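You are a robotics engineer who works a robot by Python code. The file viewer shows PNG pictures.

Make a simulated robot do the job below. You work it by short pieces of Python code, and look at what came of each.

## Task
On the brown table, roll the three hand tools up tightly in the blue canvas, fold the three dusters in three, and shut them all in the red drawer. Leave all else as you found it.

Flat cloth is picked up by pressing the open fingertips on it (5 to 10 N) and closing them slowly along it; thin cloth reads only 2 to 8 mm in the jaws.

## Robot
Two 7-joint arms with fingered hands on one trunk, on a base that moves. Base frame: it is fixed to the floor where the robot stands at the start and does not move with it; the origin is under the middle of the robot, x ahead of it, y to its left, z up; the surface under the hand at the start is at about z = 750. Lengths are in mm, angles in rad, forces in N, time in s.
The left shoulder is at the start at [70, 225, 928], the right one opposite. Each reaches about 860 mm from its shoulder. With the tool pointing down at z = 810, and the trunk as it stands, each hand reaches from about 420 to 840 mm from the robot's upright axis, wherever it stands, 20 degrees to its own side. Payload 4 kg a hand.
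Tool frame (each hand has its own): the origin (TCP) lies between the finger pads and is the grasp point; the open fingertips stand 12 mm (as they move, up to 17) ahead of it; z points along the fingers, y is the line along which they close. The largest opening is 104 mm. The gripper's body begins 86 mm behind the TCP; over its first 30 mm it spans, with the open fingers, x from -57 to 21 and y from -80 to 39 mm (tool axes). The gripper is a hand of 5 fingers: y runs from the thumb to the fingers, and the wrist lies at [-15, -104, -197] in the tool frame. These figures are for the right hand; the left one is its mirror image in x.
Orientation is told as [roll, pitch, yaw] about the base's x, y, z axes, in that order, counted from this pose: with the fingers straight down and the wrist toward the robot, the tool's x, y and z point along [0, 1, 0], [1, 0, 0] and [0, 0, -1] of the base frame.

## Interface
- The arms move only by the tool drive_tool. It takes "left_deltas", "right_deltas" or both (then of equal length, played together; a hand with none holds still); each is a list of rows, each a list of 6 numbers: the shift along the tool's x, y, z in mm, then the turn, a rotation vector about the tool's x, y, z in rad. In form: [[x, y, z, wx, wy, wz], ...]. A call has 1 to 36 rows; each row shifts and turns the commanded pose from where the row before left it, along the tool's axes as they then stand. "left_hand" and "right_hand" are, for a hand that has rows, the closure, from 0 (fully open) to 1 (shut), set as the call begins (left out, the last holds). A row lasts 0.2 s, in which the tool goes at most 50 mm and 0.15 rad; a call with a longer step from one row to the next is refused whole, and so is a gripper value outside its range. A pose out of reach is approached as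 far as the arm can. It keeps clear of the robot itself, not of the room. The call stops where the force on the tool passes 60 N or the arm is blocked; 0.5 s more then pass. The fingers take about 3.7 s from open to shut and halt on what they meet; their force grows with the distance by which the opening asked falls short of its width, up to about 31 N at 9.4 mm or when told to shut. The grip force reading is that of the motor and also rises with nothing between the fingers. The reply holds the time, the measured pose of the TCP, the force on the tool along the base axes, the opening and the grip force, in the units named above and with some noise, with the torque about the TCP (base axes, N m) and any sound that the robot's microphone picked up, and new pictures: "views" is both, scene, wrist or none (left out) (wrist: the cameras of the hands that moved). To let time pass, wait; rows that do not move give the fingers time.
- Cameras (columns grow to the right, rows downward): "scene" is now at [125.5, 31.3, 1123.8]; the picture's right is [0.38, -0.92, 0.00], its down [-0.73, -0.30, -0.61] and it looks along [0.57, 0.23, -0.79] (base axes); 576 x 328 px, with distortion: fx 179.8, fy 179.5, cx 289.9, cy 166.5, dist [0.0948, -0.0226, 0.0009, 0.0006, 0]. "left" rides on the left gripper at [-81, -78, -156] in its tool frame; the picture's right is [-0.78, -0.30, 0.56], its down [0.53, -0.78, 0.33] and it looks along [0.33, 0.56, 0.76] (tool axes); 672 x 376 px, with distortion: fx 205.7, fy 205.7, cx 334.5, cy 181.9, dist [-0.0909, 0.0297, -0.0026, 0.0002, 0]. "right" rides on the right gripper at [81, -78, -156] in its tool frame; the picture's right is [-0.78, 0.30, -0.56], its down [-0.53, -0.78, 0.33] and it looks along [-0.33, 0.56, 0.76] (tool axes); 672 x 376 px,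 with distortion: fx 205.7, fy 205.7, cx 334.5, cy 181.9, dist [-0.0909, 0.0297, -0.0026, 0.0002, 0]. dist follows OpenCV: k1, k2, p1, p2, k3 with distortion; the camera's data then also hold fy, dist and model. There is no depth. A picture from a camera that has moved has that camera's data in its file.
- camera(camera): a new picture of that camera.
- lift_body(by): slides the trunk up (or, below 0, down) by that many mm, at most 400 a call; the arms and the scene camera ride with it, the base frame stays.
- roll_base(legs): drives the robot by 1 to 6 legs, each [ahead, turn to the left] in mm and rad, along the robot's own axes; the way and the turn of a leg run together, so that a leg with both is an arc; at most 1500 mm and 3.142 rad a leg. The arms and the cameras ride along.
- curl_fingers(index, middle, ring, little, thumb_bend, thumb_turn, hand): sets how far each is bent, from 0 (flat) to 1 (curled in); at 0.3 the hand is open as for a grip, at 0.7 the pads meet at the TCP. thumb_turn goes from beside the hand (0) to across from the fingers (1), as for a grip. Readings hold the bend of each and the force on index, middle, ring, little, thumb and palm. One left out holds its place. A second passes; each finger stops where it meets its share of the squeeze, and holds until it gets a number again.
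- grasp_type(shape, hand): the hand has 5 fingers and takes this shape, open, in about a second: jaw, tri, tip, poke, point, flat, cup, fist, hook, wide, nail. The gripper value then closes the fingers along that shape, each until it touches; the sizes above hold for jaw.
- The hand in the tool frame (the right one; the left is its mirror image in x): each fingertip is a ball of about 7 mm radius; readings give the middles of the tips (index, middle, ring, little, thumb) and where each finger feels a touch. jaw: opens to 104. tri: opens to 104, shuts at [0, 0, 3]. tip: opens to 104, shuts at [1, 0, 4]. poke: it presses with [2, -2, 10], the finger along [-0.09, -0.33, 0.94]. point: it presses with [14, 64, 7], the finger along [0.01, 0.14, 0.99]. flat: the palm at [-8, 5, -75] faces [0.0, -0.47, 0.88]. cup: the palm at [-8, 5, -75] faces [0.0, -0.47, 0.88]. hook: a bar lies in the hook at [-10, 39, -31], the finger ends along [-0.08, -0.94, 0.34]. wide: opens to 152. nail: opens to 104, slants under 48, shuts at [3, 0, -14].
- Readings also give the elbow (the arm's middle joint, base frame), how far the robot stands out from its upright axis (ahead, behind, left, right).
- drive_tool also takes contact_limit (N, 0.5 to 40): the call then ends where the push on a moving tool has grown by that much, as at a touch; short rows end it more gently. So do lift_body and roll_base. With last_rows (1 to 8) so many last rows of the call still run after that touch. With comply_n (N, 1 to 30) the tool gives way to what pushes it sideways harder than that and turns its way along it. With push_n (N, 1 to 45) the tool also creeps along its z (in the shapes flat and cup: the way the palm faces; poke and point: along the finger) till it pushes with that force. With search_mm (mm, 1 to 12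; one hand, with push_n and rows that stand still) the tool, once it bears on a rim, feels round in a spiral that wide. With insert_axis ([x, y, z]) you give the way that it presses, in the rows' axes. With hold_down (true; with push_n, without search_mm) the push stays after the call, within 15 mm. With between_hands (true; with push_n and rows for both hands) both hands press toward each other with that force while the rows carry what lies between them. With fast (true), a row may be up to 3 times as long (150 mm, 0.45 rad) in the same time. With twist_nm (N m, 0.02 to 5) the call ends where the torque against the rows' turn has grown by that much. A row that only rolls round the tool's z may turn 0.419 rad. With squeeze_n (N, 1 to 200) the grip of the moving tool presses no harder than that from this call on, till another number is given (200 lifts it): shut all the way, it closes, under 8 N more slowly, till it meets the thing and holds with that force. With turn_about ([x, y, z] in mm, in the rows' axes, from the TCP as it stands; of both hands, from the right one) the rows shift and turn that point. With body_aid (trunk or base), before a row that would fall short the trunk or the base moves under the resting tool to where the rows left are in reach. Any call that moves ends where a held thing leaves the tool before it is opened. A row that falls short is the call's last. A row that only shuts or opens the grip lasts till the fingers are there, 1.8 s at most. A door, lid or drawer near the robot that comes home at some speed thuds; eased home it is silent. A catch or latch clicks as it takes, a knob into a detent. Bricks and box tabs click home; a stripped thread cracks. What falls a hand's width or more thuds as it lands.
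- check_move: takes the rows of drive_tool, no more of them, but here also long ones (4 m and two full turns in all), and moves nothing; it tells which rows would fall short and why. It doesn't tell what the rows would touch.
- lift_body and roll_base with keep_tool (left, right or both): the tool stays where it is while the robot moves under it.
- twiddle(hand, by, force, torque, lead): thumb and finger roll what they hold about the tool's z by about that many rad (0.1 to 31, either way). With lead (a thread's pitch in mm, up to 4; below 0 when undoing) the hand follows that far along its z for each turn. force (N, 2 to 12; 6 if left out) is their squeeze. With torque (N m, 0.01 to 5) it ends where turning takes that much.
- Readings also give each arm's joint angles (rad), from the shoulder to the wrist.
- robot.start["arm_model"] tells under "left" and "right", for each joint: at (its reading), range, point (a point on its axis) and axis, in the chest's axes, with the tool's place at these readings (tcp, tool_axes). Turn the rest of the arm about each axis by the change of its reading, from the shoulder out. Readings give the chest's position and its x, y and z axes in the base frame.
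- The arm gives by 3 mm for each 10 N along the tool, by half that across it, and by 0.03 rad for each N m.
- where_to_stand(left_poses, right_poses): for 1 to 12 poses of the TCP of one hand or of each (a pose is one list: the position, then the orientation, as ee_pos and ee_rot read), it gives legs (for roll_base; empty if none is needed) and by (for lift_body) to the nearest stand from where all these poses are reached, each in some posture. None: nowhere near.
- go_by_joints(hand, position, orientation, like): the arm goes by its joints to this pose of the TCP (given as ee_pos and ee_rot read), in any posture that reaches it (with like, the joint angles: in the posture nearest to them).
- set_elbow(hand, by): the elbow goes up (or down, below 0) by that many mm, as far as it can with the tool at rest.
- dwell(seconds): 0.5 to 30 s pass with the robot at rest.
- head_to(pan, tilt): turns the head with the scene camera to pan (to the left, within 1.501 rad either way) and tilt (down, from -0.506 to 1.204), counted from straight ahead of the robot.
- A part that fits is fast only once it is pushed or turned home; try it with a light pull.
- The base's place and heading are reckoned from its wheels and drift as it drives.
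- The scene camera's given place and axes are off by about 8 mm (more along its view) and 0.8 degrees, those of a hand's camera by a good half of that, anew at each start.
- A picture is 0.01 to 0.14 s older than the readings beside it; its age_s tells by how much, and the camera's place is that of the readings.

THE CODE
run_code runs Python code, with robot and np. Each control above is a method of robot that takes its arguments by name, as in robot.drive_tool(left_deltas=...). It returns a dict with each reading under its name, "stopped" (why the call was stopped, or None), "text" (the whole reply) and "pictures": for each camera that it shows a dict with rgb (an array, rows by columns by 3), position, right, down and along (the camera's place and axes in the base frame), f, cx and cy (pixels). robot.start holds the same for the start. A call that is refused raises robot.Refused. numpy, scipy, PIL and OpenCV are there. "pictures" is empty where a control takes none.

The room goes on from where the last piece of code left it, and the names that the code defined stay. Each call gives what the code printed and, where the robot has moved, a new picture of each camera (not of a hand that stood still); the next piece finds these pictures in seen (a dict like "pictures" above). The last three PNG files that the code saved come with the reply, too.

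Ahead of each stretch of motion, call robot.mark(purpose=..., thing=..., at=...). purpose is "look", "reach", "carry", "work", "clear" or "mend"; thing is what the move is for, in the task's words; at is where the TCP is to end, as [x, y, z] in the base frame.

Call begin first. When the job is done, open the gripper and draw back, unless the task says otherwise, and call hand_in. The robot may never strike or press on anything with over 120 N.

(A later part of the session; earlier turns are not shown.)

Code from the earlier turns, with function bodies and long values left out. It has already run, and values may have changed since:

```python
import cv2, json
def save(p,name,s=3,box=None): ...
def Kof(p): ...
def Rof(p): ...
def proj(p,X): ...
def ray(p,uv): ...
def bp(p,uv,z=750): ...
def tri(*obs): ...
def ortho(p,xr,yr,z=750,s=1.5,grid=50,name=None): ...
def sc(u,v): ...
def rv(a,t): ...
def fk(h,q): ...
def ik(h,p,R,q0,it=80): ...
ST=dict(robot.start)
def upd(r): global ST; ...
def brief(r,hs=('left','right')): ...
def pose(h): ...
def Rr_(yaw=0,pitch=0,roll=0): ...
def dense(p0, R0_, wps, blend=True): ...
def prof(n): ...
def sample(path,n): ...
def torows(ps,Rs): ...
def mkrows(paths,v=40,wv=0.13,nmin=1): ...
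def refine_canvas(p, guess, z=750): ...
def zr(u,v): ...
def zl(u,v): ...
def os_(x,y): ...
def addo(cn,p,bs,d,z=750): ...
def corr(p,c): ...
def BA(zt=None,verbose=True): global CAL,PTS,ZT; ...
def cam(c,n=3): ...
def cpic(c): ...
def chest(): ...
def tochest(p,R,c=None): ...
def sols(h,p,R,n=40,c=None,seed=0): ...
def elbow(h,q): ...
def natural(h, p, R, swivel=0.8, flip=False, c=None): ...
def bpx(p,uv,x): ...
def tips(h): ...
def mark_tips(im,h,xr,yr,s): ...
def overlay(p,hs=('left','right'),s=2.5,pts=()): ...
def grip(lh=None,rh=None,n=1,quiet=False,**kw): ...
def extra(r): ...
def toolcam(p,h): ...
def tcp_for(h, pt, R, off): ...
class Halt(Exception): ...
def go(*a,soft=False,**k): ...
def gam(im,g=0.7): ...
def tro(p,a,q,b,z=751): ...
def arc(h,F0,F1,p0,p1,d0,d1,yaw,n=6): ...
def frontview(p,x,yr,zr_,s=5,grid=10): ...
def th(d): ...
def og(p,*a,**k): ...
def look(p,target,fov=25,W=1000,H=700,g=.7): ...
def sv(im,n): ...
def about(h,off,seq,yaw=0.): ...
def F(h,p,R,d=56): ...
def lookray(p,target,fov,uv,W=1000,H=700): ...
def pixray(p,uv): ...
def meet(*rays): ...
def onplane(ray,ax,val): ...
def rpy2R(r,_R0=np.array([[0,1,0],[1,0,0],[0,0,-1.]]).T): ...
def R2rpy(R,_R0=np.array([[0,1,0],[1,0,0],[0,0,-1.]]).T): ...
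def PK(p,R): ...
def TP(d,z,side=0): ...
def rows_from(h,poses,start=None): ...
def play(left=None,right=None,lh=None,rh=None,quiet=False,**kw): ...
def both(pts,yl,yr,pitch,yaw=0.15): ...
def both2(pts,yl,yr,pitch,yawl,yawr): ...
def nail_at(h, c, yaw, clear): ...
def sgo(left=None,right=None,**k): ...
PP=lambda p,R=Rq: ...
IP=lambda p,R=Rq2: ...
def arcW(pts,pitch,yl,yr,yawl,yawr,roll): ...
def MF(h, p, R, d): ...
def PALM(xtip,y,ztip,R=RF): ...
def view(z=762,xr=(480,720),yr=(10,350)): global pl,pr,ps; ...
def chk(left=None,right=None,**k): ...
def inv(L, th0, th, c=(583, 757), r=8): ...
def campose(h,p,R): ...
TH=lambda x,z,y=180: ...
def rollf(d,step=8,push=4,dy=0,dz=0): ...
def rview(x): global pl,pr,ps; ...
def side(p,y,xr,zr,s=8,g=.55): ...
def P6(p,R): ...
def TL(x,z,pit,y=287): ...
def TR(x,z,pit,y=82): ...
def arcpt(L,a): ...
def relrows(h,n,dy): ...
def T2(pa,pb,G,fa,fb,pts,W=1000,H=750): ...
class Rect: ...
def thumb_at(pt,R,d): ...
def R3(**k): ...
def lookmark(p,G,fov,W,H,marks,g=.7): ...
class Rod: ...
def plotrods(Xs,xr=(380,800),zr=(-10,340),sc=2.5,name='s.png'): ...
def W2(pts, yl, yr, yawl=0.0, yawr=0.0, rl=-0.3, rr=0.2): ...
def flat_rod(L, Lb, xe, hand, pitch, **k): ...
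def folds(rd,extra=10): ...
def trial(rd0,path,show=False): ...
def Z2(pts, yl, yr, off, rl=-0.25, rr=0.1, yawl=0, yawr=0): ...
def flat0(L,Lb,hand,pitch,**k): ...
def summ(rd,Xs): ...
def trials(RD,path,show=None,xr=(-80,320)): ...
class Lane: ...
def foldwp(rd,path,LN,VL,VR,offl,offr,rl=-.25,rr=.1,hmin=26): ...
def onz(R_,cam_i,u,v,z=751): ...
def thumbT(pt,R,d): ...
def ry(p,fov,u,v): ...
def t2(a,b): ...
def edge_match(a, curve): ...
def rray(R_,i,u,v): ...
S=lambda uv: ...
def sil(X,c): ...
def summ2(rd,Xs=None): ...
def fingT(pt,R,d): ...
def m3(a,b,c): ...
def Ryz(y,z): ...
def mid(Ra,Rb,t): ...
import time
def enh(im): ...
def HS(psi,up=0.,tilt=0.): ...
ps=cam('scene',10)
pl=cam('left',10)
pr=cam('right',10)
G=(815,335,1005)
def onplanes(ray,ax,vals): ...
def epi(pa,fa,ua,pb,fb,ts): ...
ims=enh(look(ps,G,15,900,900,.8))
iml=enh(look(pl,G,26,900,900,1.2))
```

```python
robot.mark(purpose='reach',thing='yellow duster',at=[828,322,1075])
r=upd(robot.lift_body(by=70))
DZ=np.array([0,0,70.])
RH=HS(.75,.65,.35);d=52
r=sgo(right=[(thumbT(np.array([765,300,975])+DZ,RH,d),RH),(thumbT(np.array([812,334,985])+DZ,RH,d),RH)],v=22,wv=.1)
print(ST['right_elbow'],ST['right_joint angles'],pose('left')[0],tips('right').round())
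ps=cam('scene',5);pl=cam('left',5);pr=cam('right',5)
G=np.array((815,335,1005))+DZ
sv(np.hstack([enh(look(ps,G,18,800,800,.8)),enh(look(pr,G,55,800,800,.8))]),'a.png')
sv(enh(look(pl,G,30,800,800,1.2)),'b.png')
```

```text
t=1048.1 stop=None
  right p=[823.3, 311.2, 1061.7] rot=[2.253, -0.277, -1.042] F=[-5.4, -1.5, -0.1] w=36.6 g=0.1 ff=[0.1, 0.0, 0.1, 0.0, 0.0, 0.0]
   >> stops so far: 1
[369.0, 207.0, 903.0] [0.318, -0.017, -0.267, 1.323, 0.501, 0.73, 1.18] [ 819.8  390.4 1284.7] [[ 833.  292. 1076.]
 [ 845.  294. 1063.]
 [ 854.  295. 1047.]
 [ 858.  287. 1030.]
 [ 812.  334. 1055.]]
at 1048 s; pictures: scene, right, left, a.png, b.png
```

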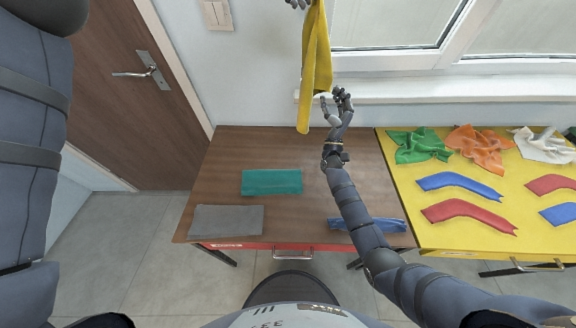

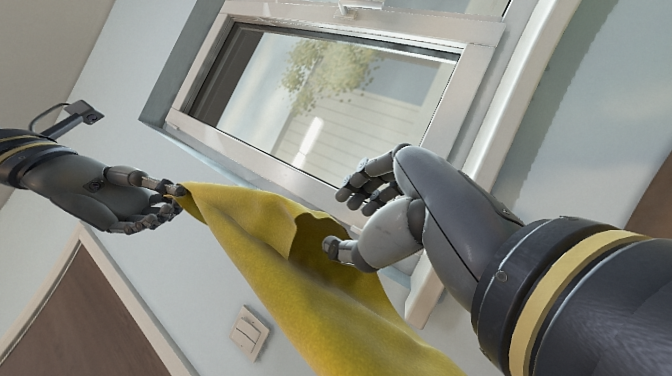

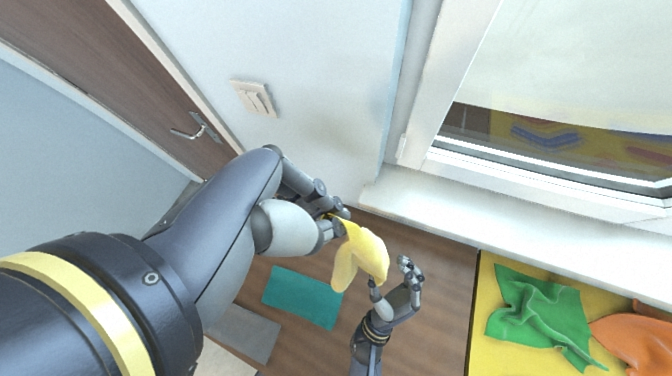

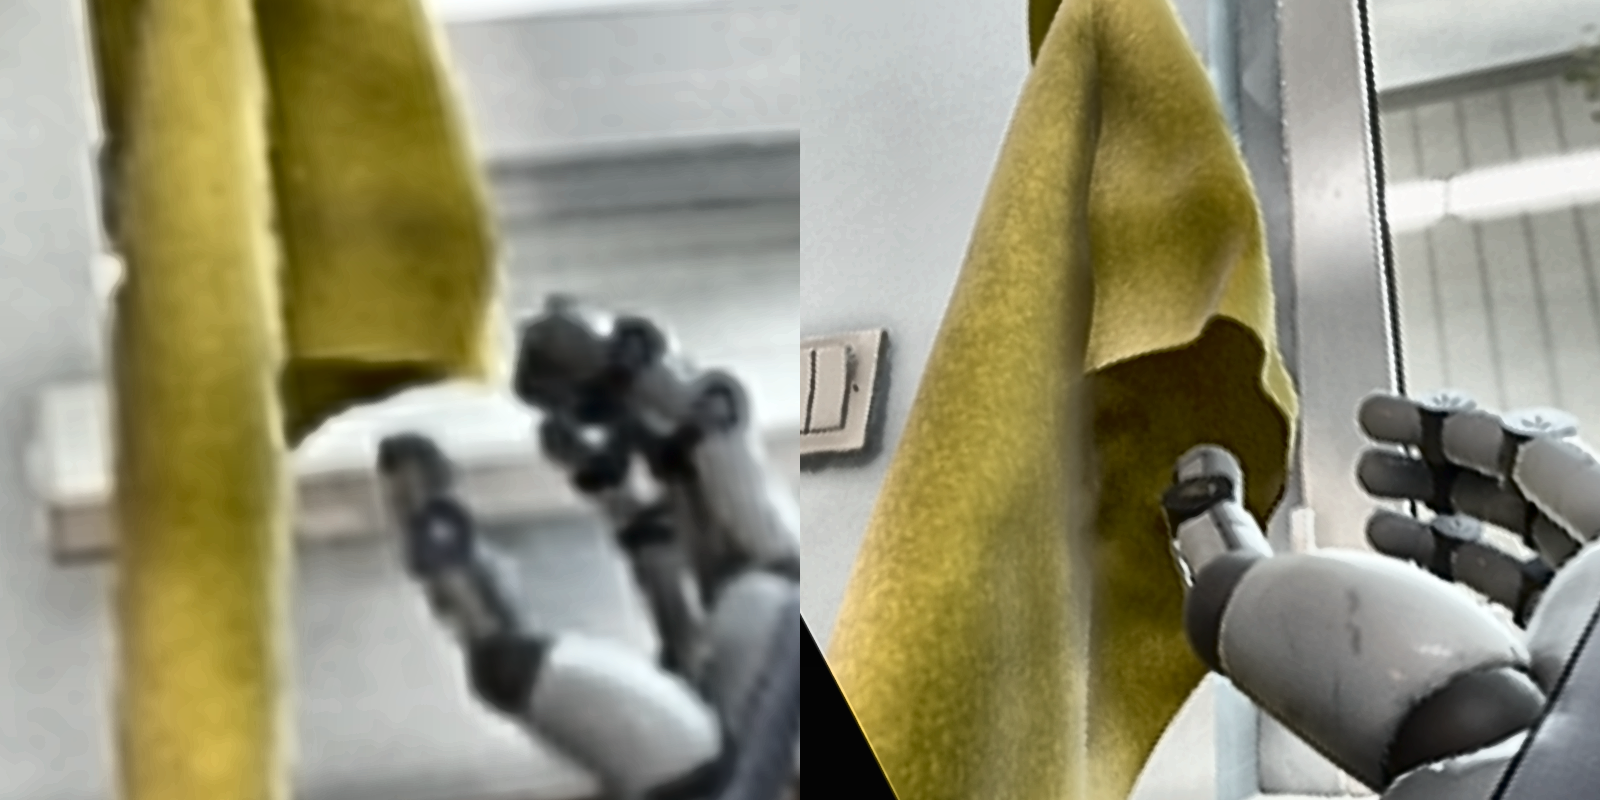

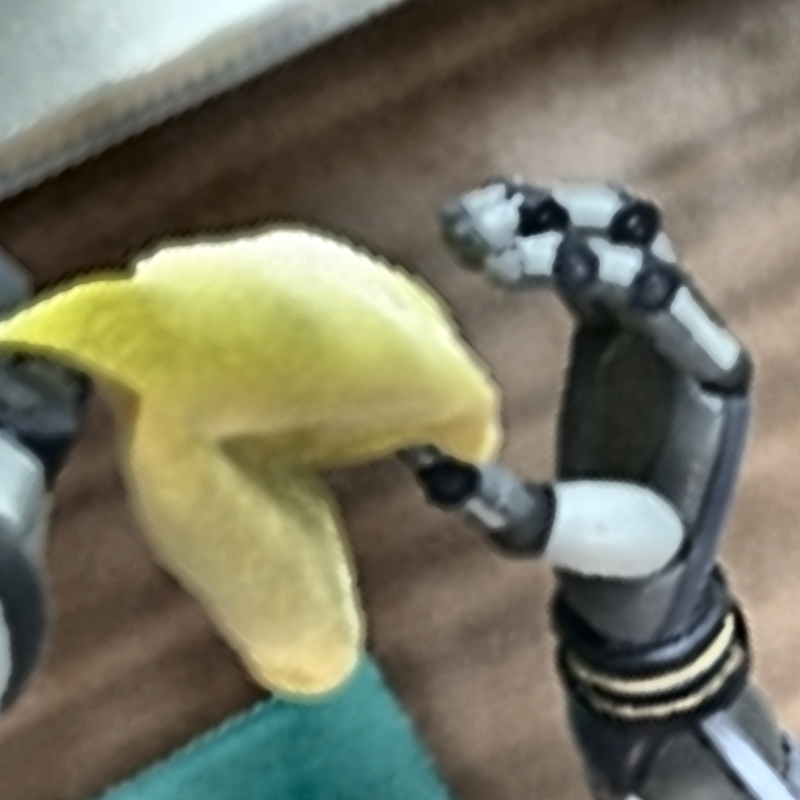

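```python
r=sgo(right=[(thumbT((828,337,1062),RH,d),RH),(thumbT((829,340,1100),RH,d),RH)],v=12,wv=.1)
print(tips('right').round())
def three(G,fs=18,fr=55,fl=30,n=5):
    global ps,pl,pr
    ps=cam('scene',n);pl=cam('left',n);pr=cam('right',n)
    sv(np.hstack([enh(look(ps,G,fs,660,760,.8)),enh(look(pr,G,fr,660,760,.8)),enh(look(pl,G,fl,660,760,1.2))]),'a.png')
three(G+[0,0,15])
```

```text
t=1049.7 stop=None
  right p=[840.1, 316.3, 1104.9] rot=[2.253, -0.277, -1.042] F=[-2.8, -2.4, -0.7] w=36.6 g=0.1 ff=[0.1, 0.0, 0.0, 0.0, 0.0, 0.0]
   >> stops so far: 1
[[ 850.  297. 1119.]
 [ 862.  299. 1106.]
 [ 871.  300. 1090.]
 [ 875.  292. 1074.]
 [ 829.  339. 1098.]]
at 1050 s; pictures: scene, right, a.png
```

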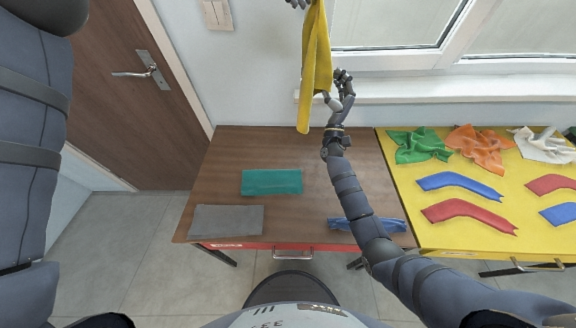

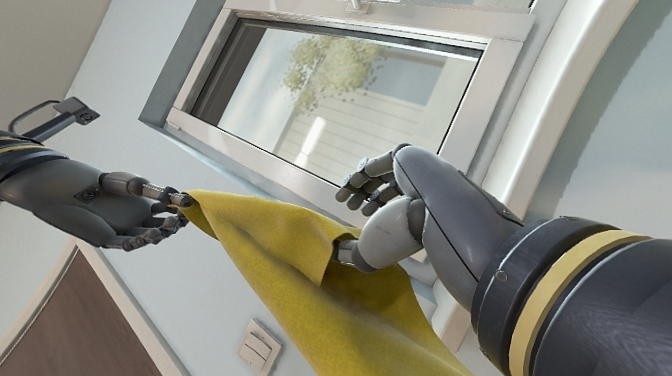

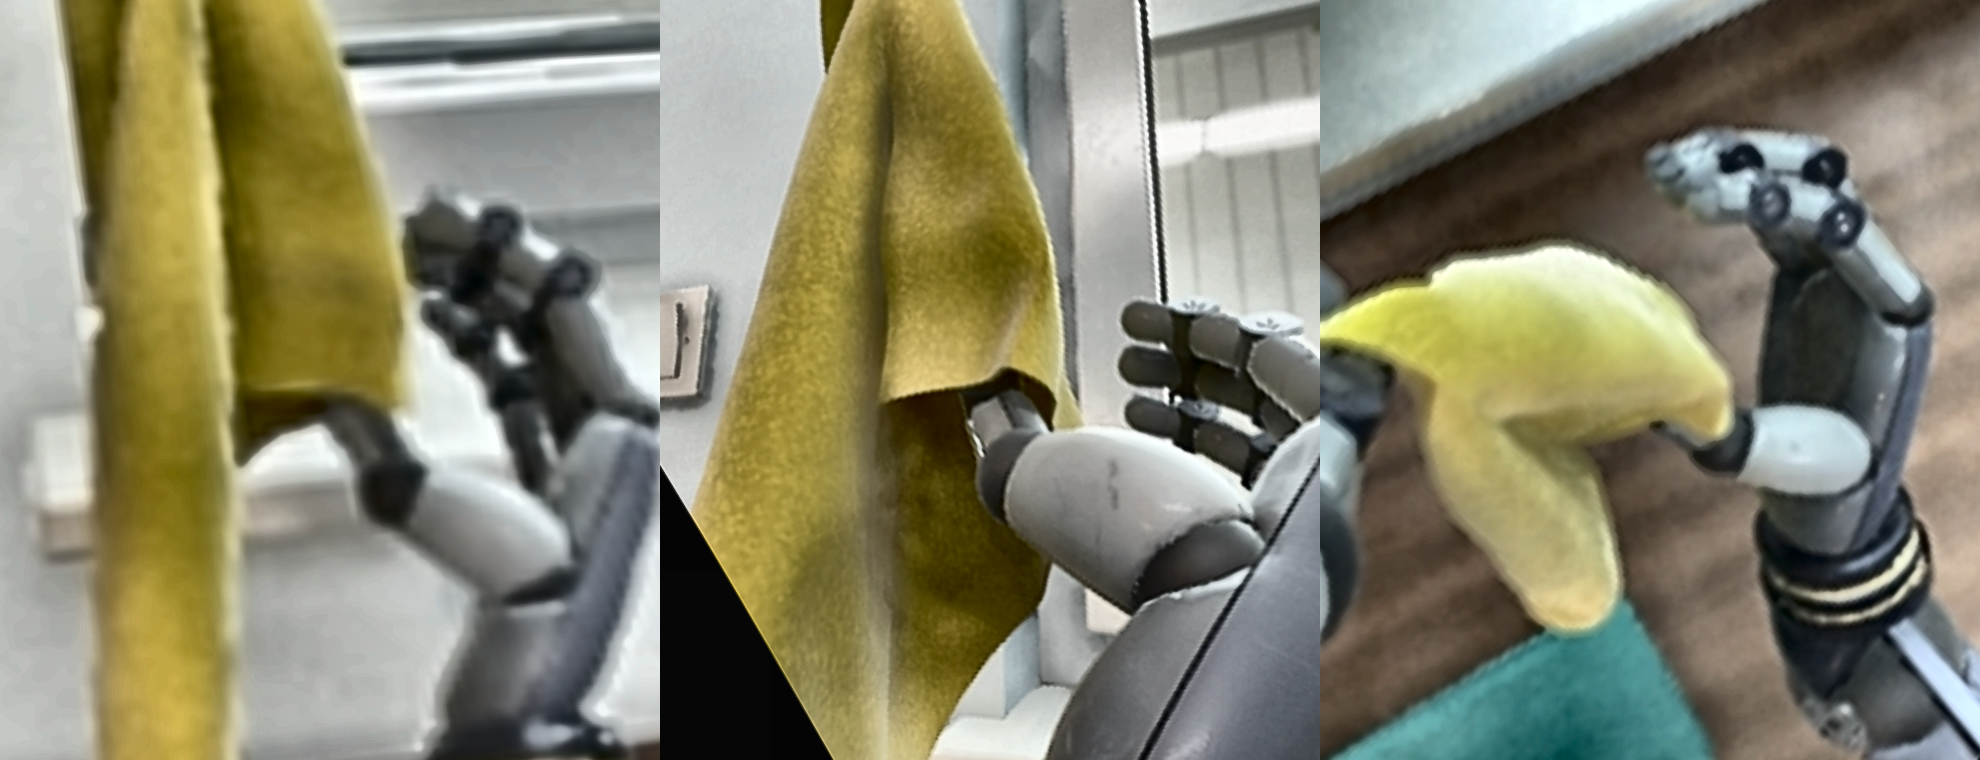

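```python
robot.mark(purpose='work',thing='yellow duster',at=[805,282,1126])
r=sgo(right=[(thumbT((812,326,1108),RH,d),RH),(thumbT((794,305,1121),RH,d),RH)],v=9,wv=.1)
print(tips('right').round())
three(np.array([800,320,1110.]))
```

```text
t=1051.6 stop=None
  right p=[805.0, 281.5, 1126.3] rot=[2.251, -0.276, -1.031] F=[-2.5, -2.4, -0.6] w=36.6 g=0.0 ff=[0.0, 0.0, 0.1, 0.1, 0.0, 0.0]
   >> stops so far: 1
[[ 815.  263. 1140.]
 [ 827.  265. 1127.]
 [ 836.  265. 1111.]
 [ 840.  258. 1095.]
 [ 794.  304. 1120.]]
at 1053 s; pictures: scene, right, a.png
```

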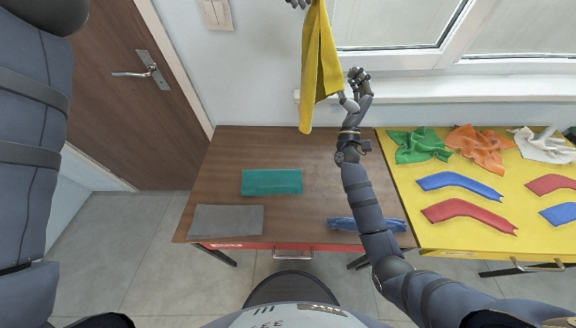

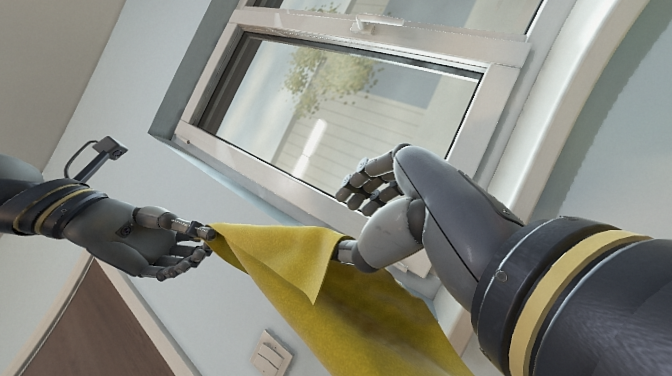

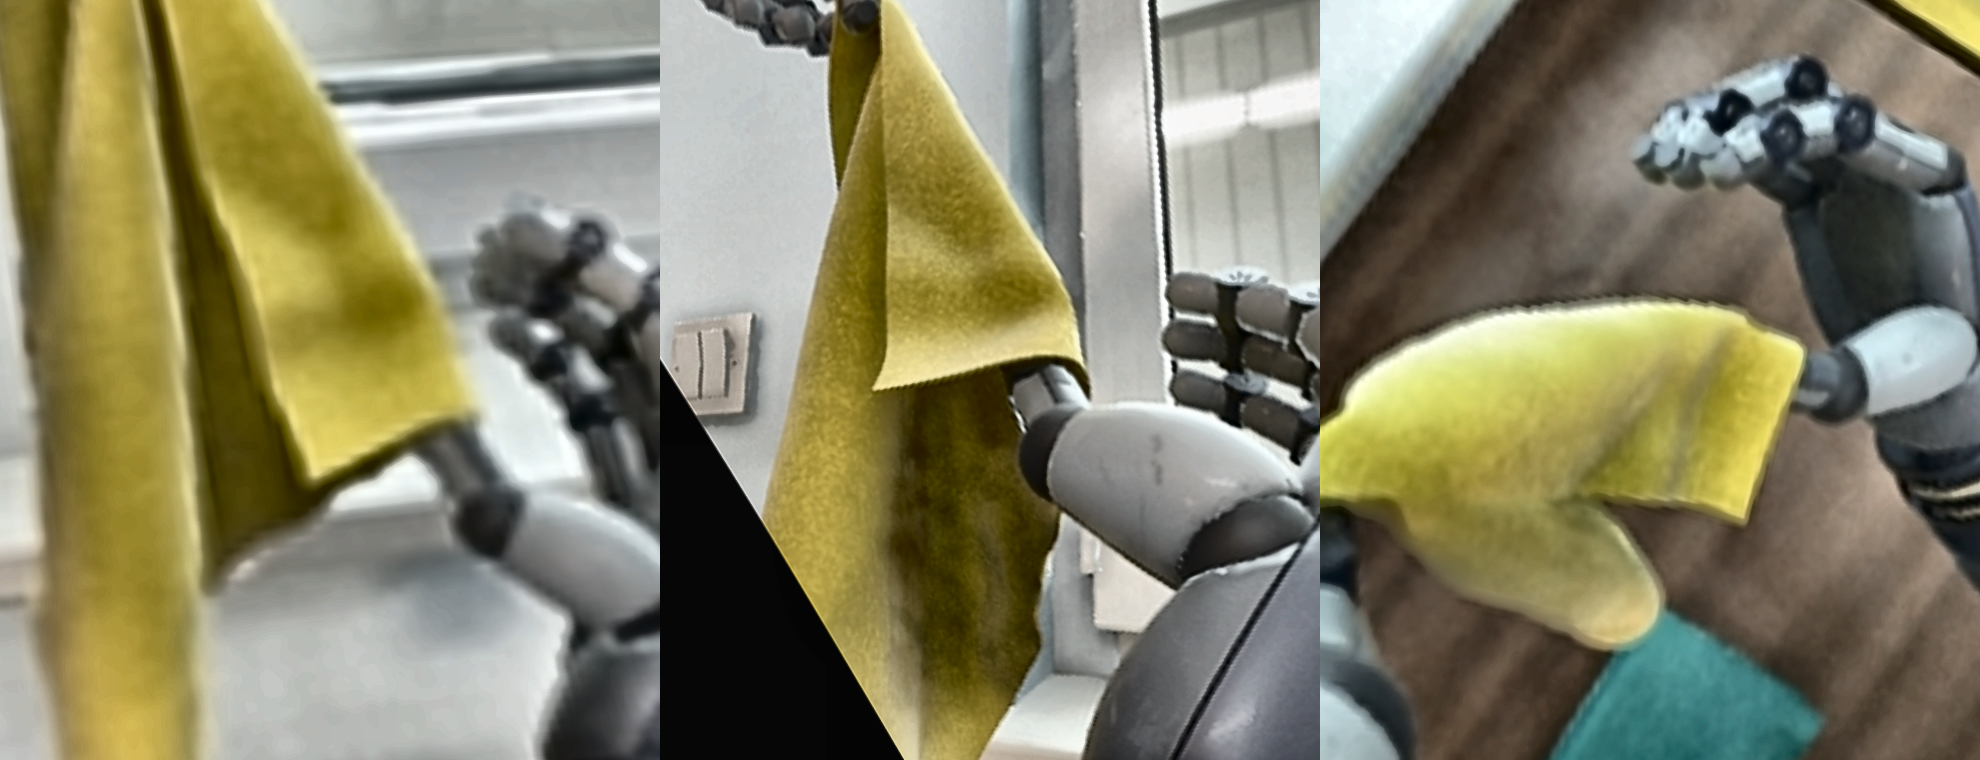

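```python
r=sgo(right=[(thumbT((770,300,1126),RH,d),RH),(thumbT((745,302,1136),RH,d),RH)],v=9,wv=.1)
print(tips('right').round())
three(np.array([760,320,1125.]))
```

```text
t=1055.3 stop=None
  right p=[755.5, 278.7, 1141.4] rot=[2.251, -0.276, -1.04] F=[-2.3, -2.3, -0.5] w=36.6 g=0.1 ff=[0.1, 0.0, 0.0, 0.1, 0.1, 0.0]
   >> stops so far: 1
[[ 766.  260. 1155.]
 [ 778.  262. 1142.]
 [ 786.  262. 1127.]
 [ 790.  255. 1110.]
 [ 744.  302. 1135.]]
at 1056 s; pictures: scene, right, a.png
```

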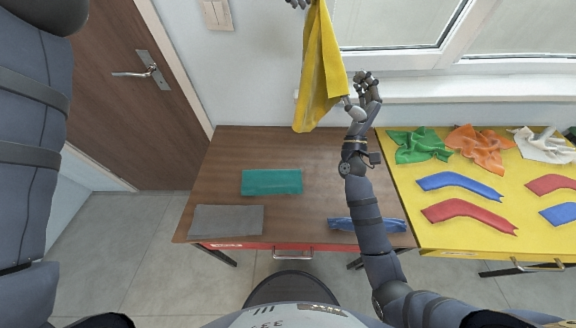

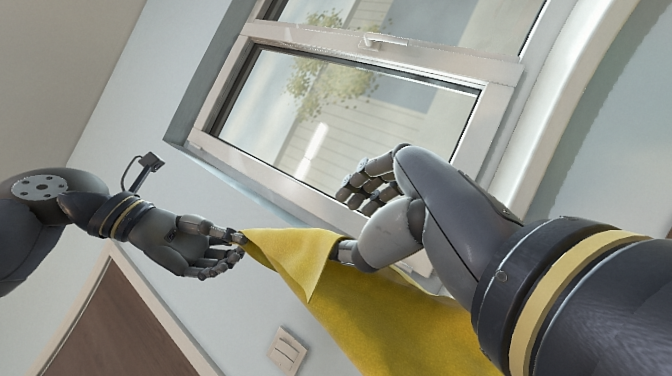

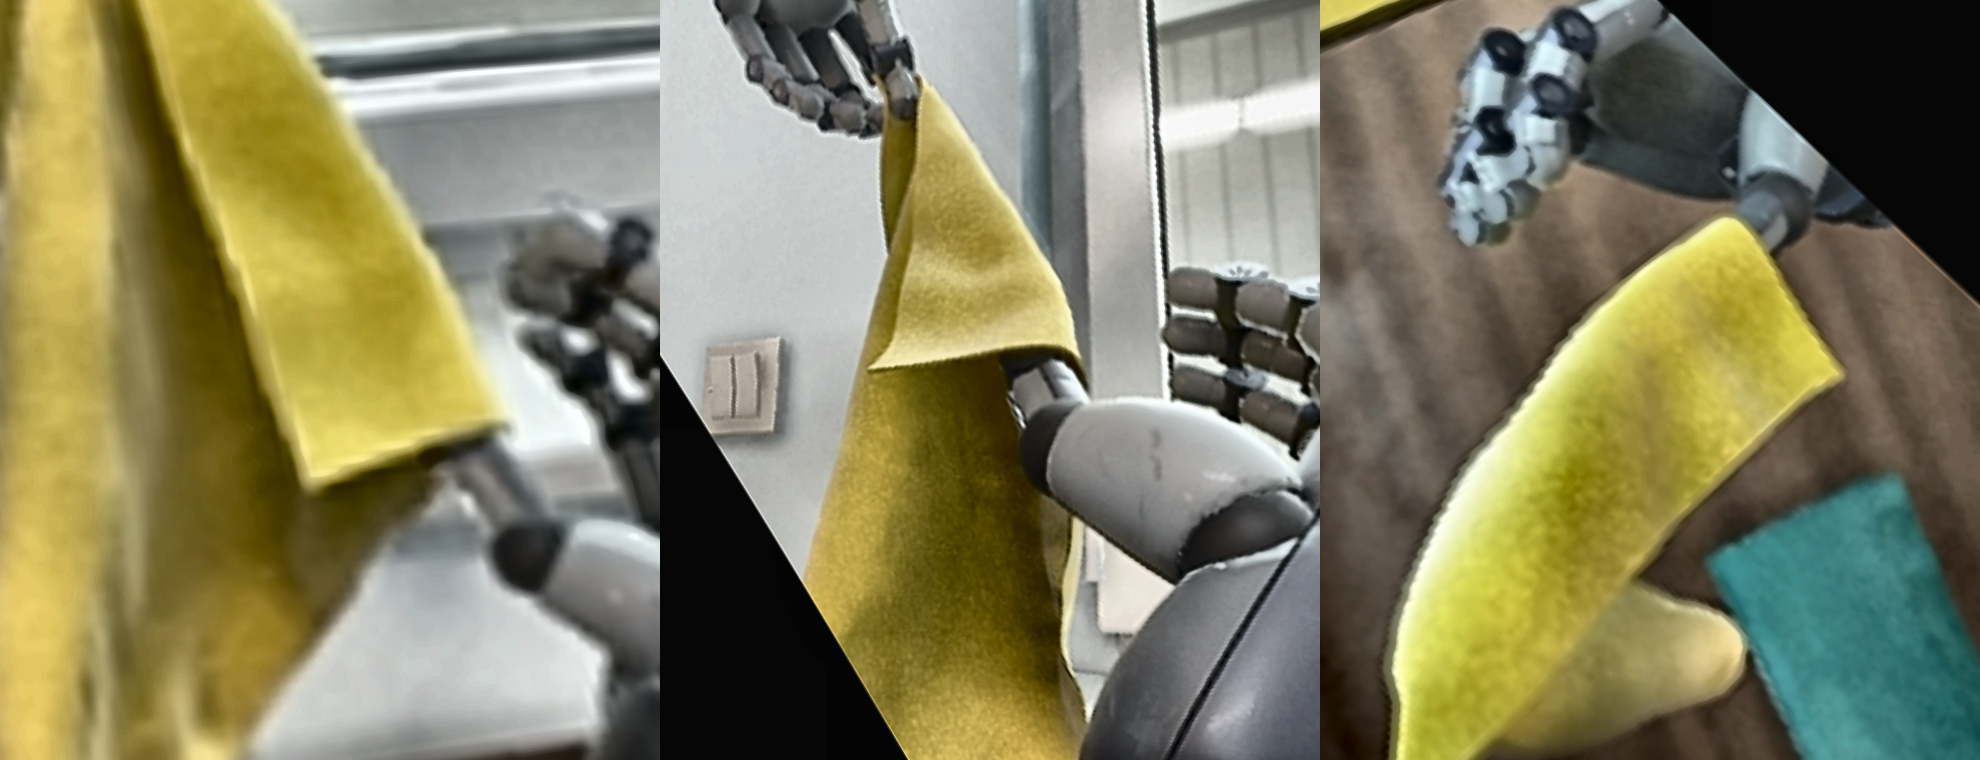

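```python
r=grip(rh=1,n=8,squeeze_n=20)
print(tips('right').round(),np.linalg.norm(pose('left')[0]-pose('right')[0]))
three(np.array([760,300,1135.]))
```

```text
t=1059.4 stop=None
  right p=[755.6, 278.6, 1141.4] rot=[2.251, -0.277, -1.04] F=[-2.3, -2.3, -0.4] w=0.0 g=20.6 ff=[0.1, 0.1, 0.1, 0.0, 0.1, 0.1]
   >> left_mean force: [0.48, -0.07, 0.66]
   >> right_mean force: [-2.3, -2.31, -0.45]
   >> stops so far: 1
[[ 755.  276. 1152.]
 [ 763.  285. 1133.]
 [ 774.  284. 1122.]
 [ 778.  276. 1102.]
 [ 753.  285. 1143.]] 192.71678702178474
at 1059 s; pictures: scene, right, a.png
```

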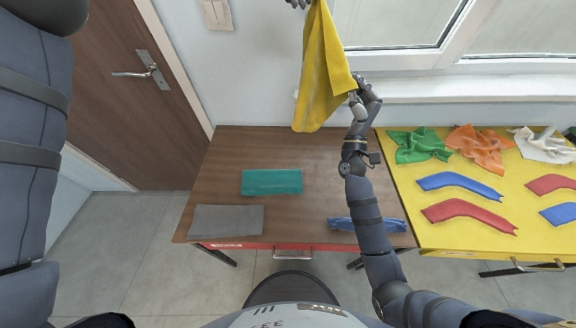

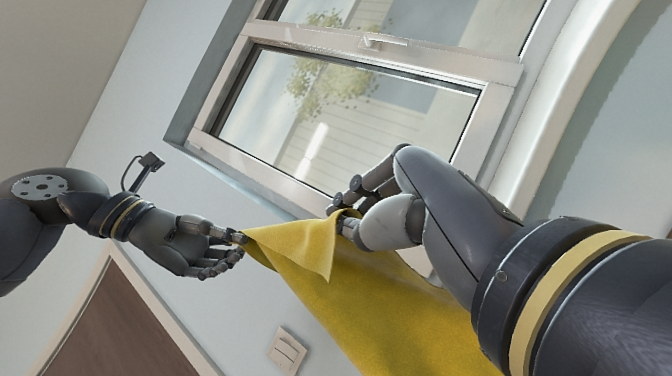

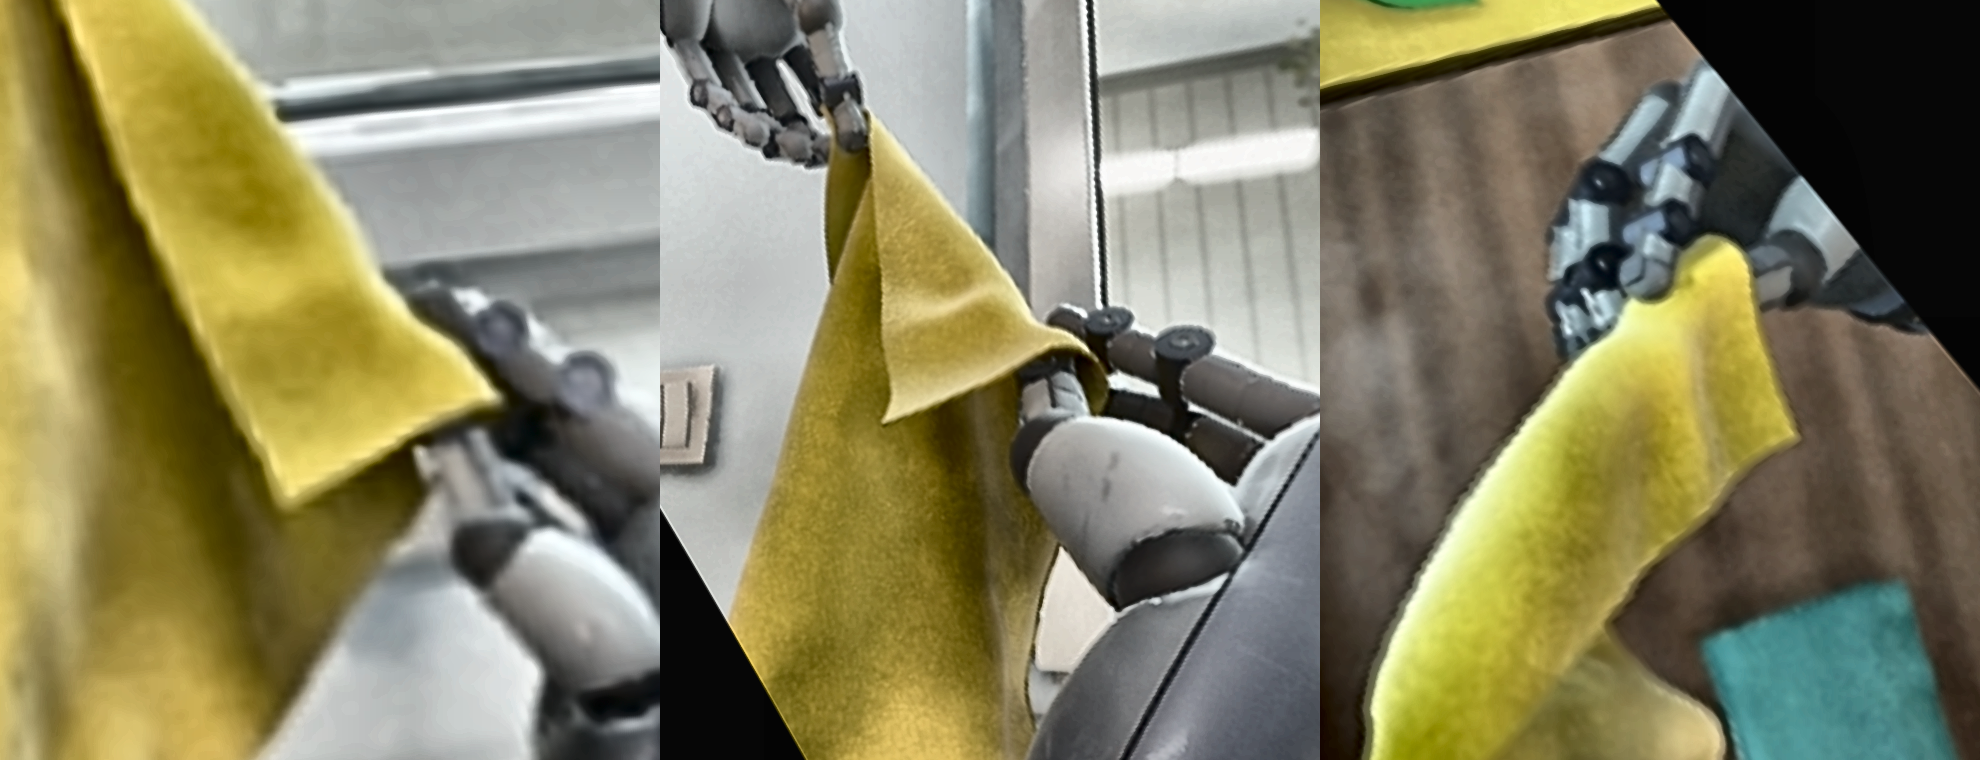

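```python
RLh=Rr_(0,-.3,0);RRh=Rr_(0,-.25,1.3)
pL,RL0=pose('left');pR,RR0=pose('right')
kw=dict(left=[((865,360,1262),mid(RL0,RLh,.5)),((915,315,1240),RLh)],right=[((835,200,1165),mid(RR0,RRh,.5)),((915,127,1197),RRh)])
print([np.linalg.norm(np.array(a[0])-b[0]).round() for a,b in zip(kw['left'],kw['right'])],chk(**kw))
robot.mark(purpose='carry',thing='yellow duster',at=[915,315,1095])
r=sgo(**kw,v=22,wv=.1,soft=True)
r=upd(robot.lift_body(by=-140));brief(r);print(r['left_elbow'],r['right_elbow'],r['chest position'])
time.sleep(1.5)
three(np.array([915,220,960.]),fs=36,fr=90,fl=90)
```

```text
[np.float64(189.0), np.float64(193.0)] every row is in reach
t=1063.5 stop=None
  left p=[915.1, 314.5, 1240.0] rot=[0.002, -0.297, 0.0] F=[0.6, 0.9, -0.4] w=0.0 g=19.6 ff=[0.0, 0.0, 0.0, 0.0, 0.0, 0.1]
  right p=[914.4, 127.6, 1197.1] rot=[1.299, -0.248, -0.003] F=[-1.5, -0.6, -1.7] w=0.0 g=19.8 ff=[0.0, 0.1, 0.1, 0.1, 0.1, 0.0]
   >> stops so far: 1
t=1066.0 stop=None
  left p=[914.3, 315.0, 1100.5] rot=[0.0, -0.298, 0.0] F=[0.3, 1.9, -0.6] w=0.0 g=19.4 ff=[0.1, 0.0, 0.0, 0.0, 0.1, 0.0]
  right p=[914.2, 127.8, 1057.8] rot=[1.299, -0.248, -0.003] F=[-2.3, -1.9, -0.6] w=0.0 g=19.7 ff=[0.0, 0.0, 0.0, 0.0, 0.0, 0.0]
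[526.0, 522.0, 1177.0] [495.0, -26.0, 1084.0] [172.8, 416.2, 1070.9]
at 1066 s; pictures: scene, right, left, a.png
```

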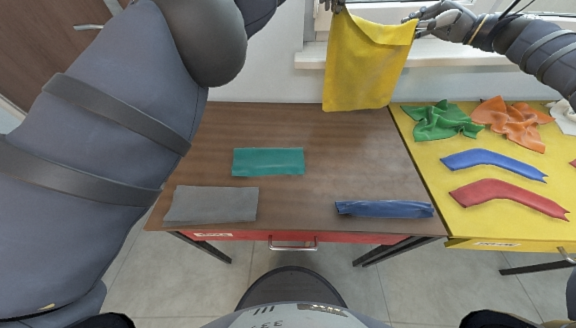

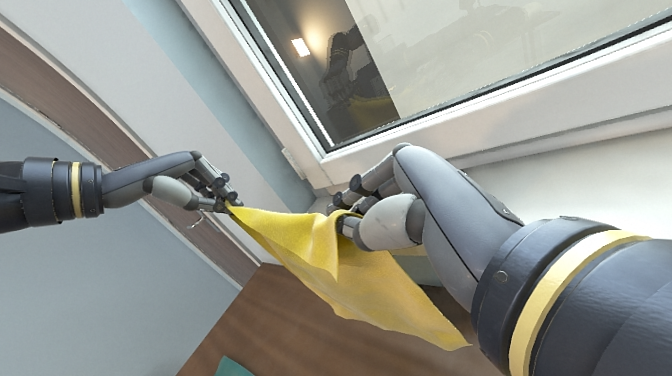

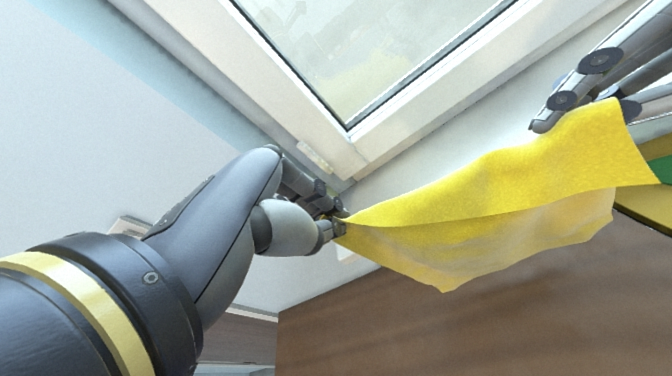

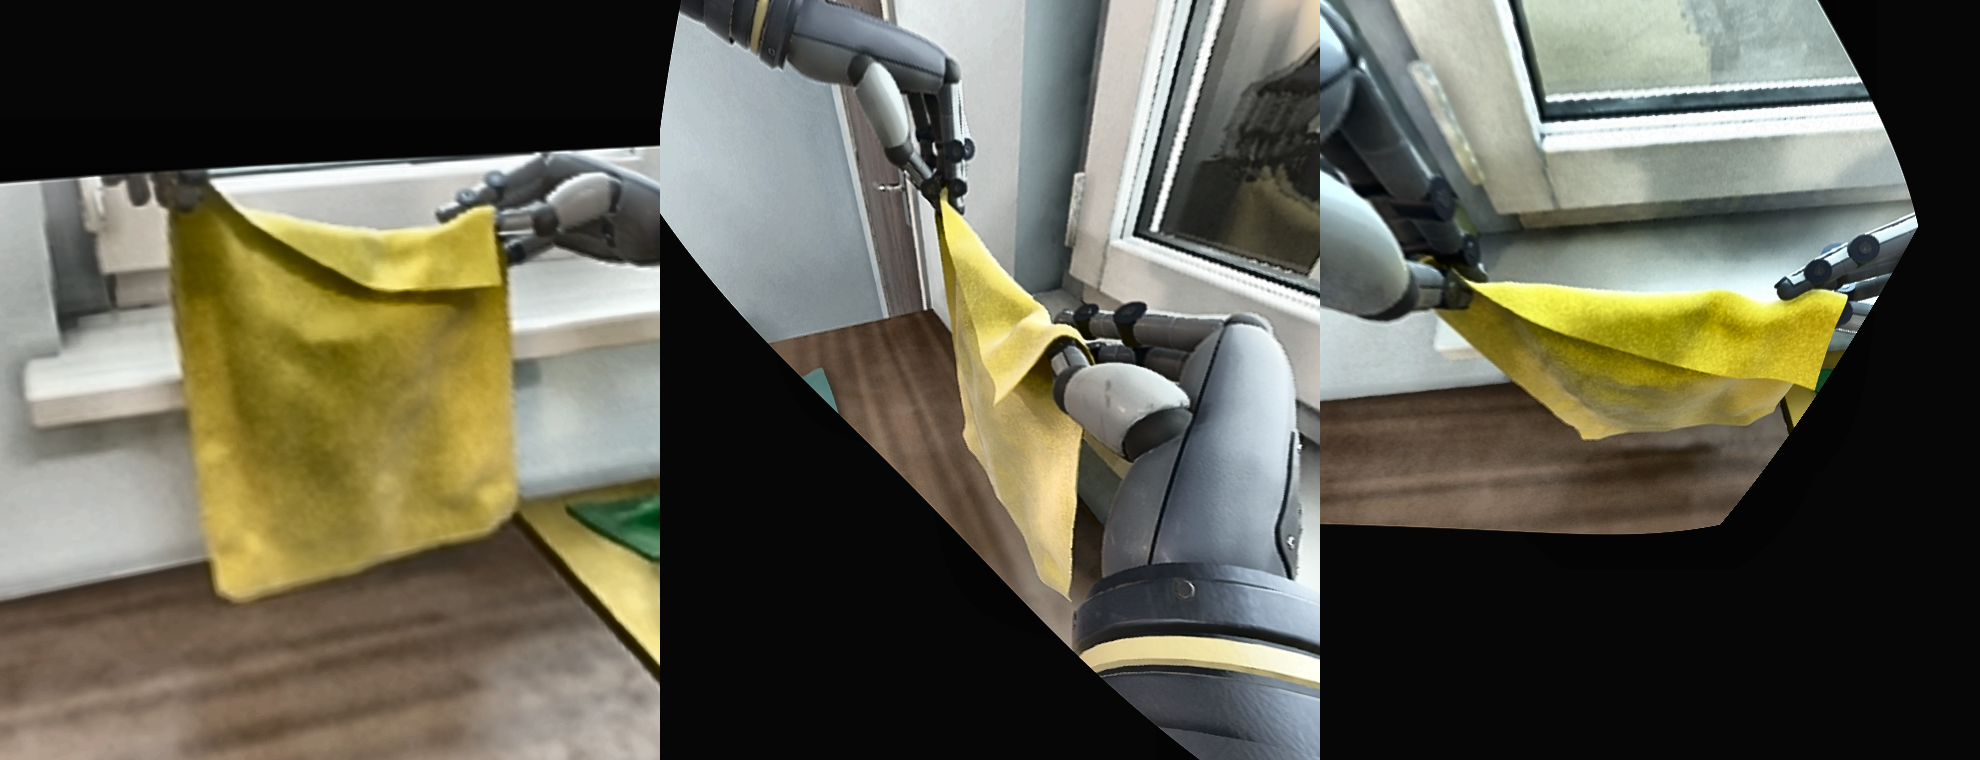

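```python
ps=cam('scene',8);pl=cam('left',8);pr=cam('right',8)
G=np.array([915,215,800.])
sv(np.vstack([look(ps,G,30,1200,500),look(pl,G,45,1200,500),look(pr,G,75,1200,500)]),'a.png')
```

```text
at 1066 s; pictures: a.png
```

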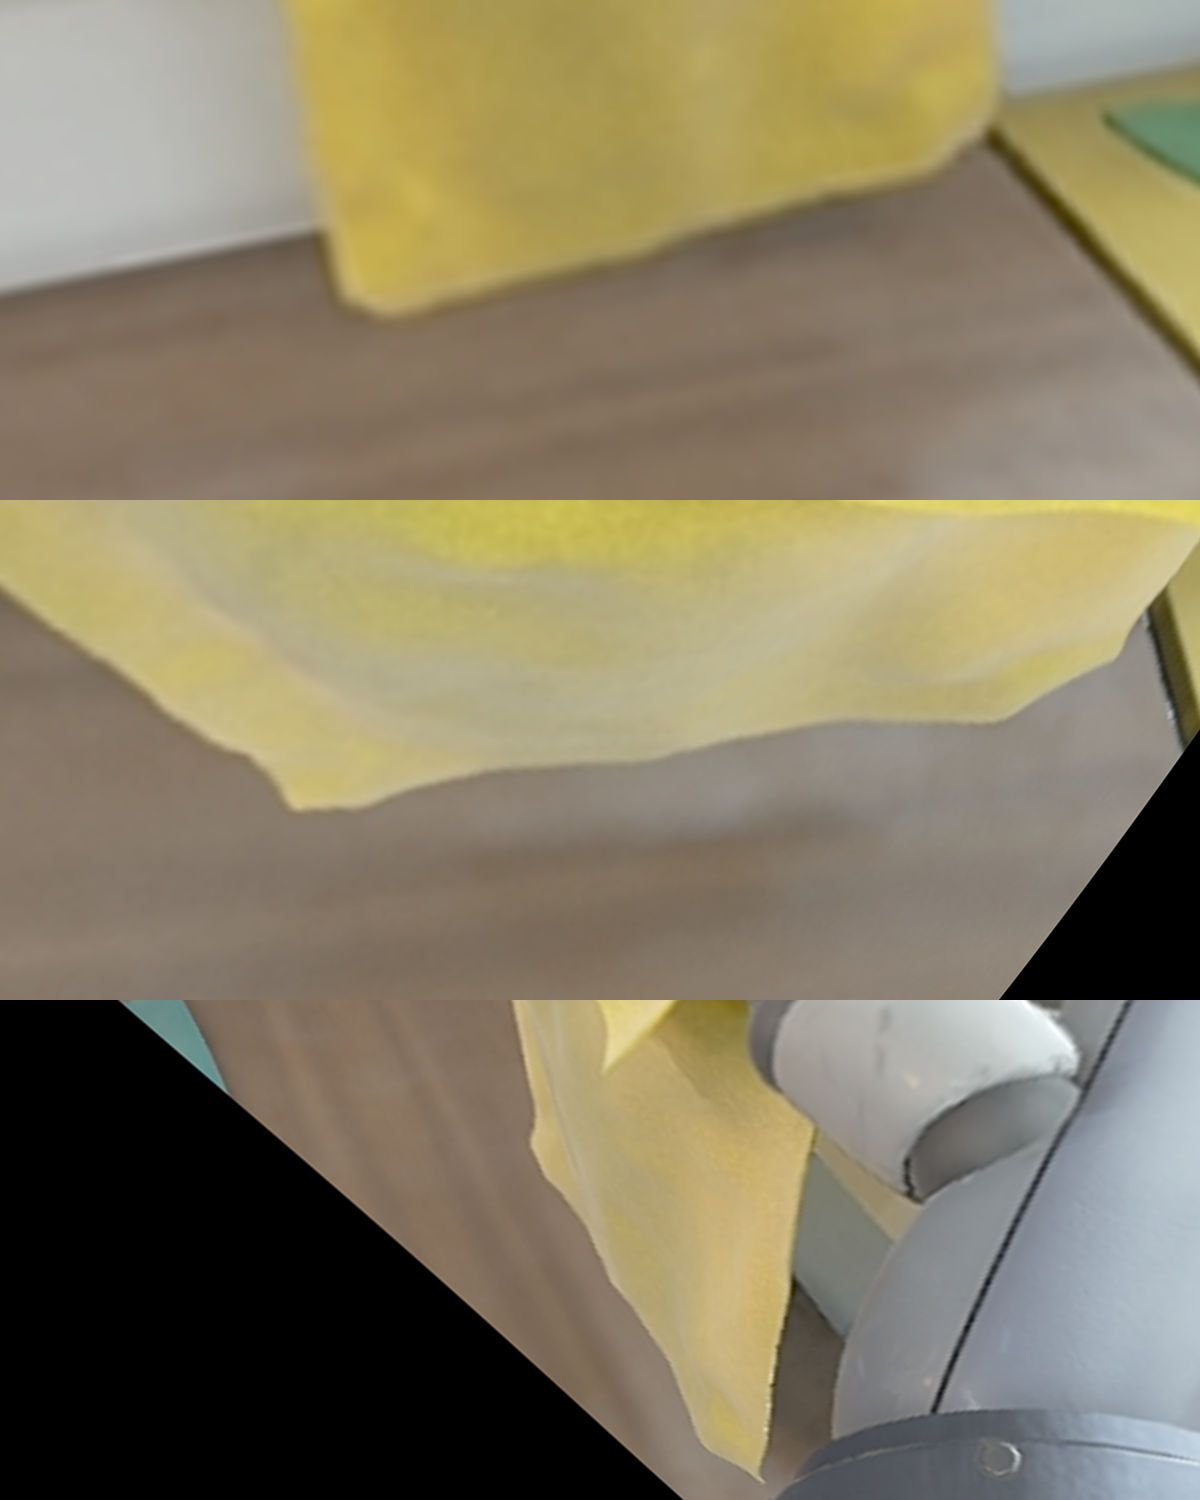

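```python
f=lambda p,fov,u: lookray(p,G,fov,u,1200,500)
print('BL',meet(f(ps,30,(342,298)),f(pl,45,(292,310)),f(pr,75,(530,142))))
print('BL2',meet(f(ps,30,(392,318)),f(pl,45,(362,308)),f(pr,75,(545,178))))
print('BR',meet(f(ps,30,(1000,118)),f(pl,45,(1118,158)),f(pr,75,(765,482))))
print('BR2',meet(f(ps,30,(925,175)),f(pl,45,(1000,220)),f(pr,75,(700,442))))
rd=Rod(298,22,915,350,th0=-np.pi/2+.3)
path=[(903,318,-.35),(855,288,-.45),(770,232,-.55),(690,155,-.6),(640,85,-.6),(618,36,-.6)]
Xs=rd.run(path,4.)
for X in Xs: print(X[0].round(),X[9].round(),X[-1].round())
plotrods(Xs,xr=(560,1000),zr=(-10,360),sc=2)
```

```text
BL (array([912.4, 308. , 801. ]), [2.0, 2.7, 2.5])
BL2 (array([913.7, 289.7, 786.4]), [2.9, 2.4, 2.7])
BR (array([914.8,  60.8, 823.2]), [0.4, 1.5, 1.3])
BR2 (array([904.4,  94.1, 810.4]), [1.8, 1.7, 1.8])
[903. 318.] [904. 273.] [904.  20.]
[855. 288.] [855. 243.] [876.   0.]
[770. 232.] [773. 187.] [875.   1.]
[690. 155.] [696. 111.] [874.   1.]
[640.  85.] [644.  41.] [873.   1.]
[618.  36.] [621.   1.] [874.   1.]
at 1066 s; pictures: s.png
```

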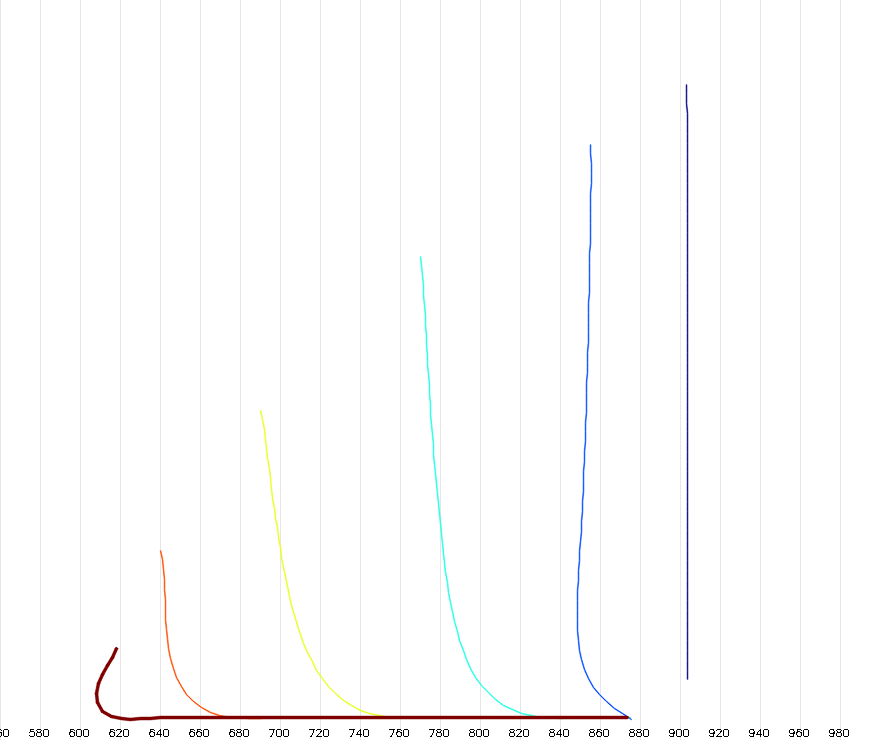

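```python
rd=Rod(312,22,915,350,th0=-np.pi/2+.3)
path=[(915,328,-.3),(878,303,-.4),(790,250,-.5),(700,180,-.55),(635,110,-.55),(596,48,-.5)]
Xs=rd.run(path,4.)
RRe=Rr_(1.35,-.55,.15)
L=[];Rw=[];ts=[0,.05,.2,.45,.75,1]
for X,w,t in zip(Xs,path,ts):
    sarr=np.arange(len(X))*rd.ds;u=np.interp(69,sarr,X[:,0]);h=np.interp(69,sarr,X[:,1])
    h=max(h,27)
    L.append(((w[0],315,750+w[1]),Rr_(0,w[2],0)));Rw.append(((u,126,750+h),mid(RRh,RRe,t)))
    print(w,round(u),round(h),X[-1].round(),round(np.linalg.norm(np.array(L[-1][0])-Rw[-1][0])))
plotrods(Xs,xr=(560,1000),zr=(-10,360),sc=2)
print(chk(left=L,right=Rw))
```

```text
(915, 328, -0.3) 916 259 [916.  16.] 201
(878, 303, -0.4) 877 234 [895.   0.] 201
(790, 250, -0.5) 795 181 [894.   1.] 201
(700, 180, -0.55) 714 113 [891.   1.] 201
(635, 110, -0.55) 663 47 [888.   1.] 201
(596, 48, -0.5) 644 27 [886.   1.] 196
every row is in reach
at 1066 s; pictures: scene, s.png
```

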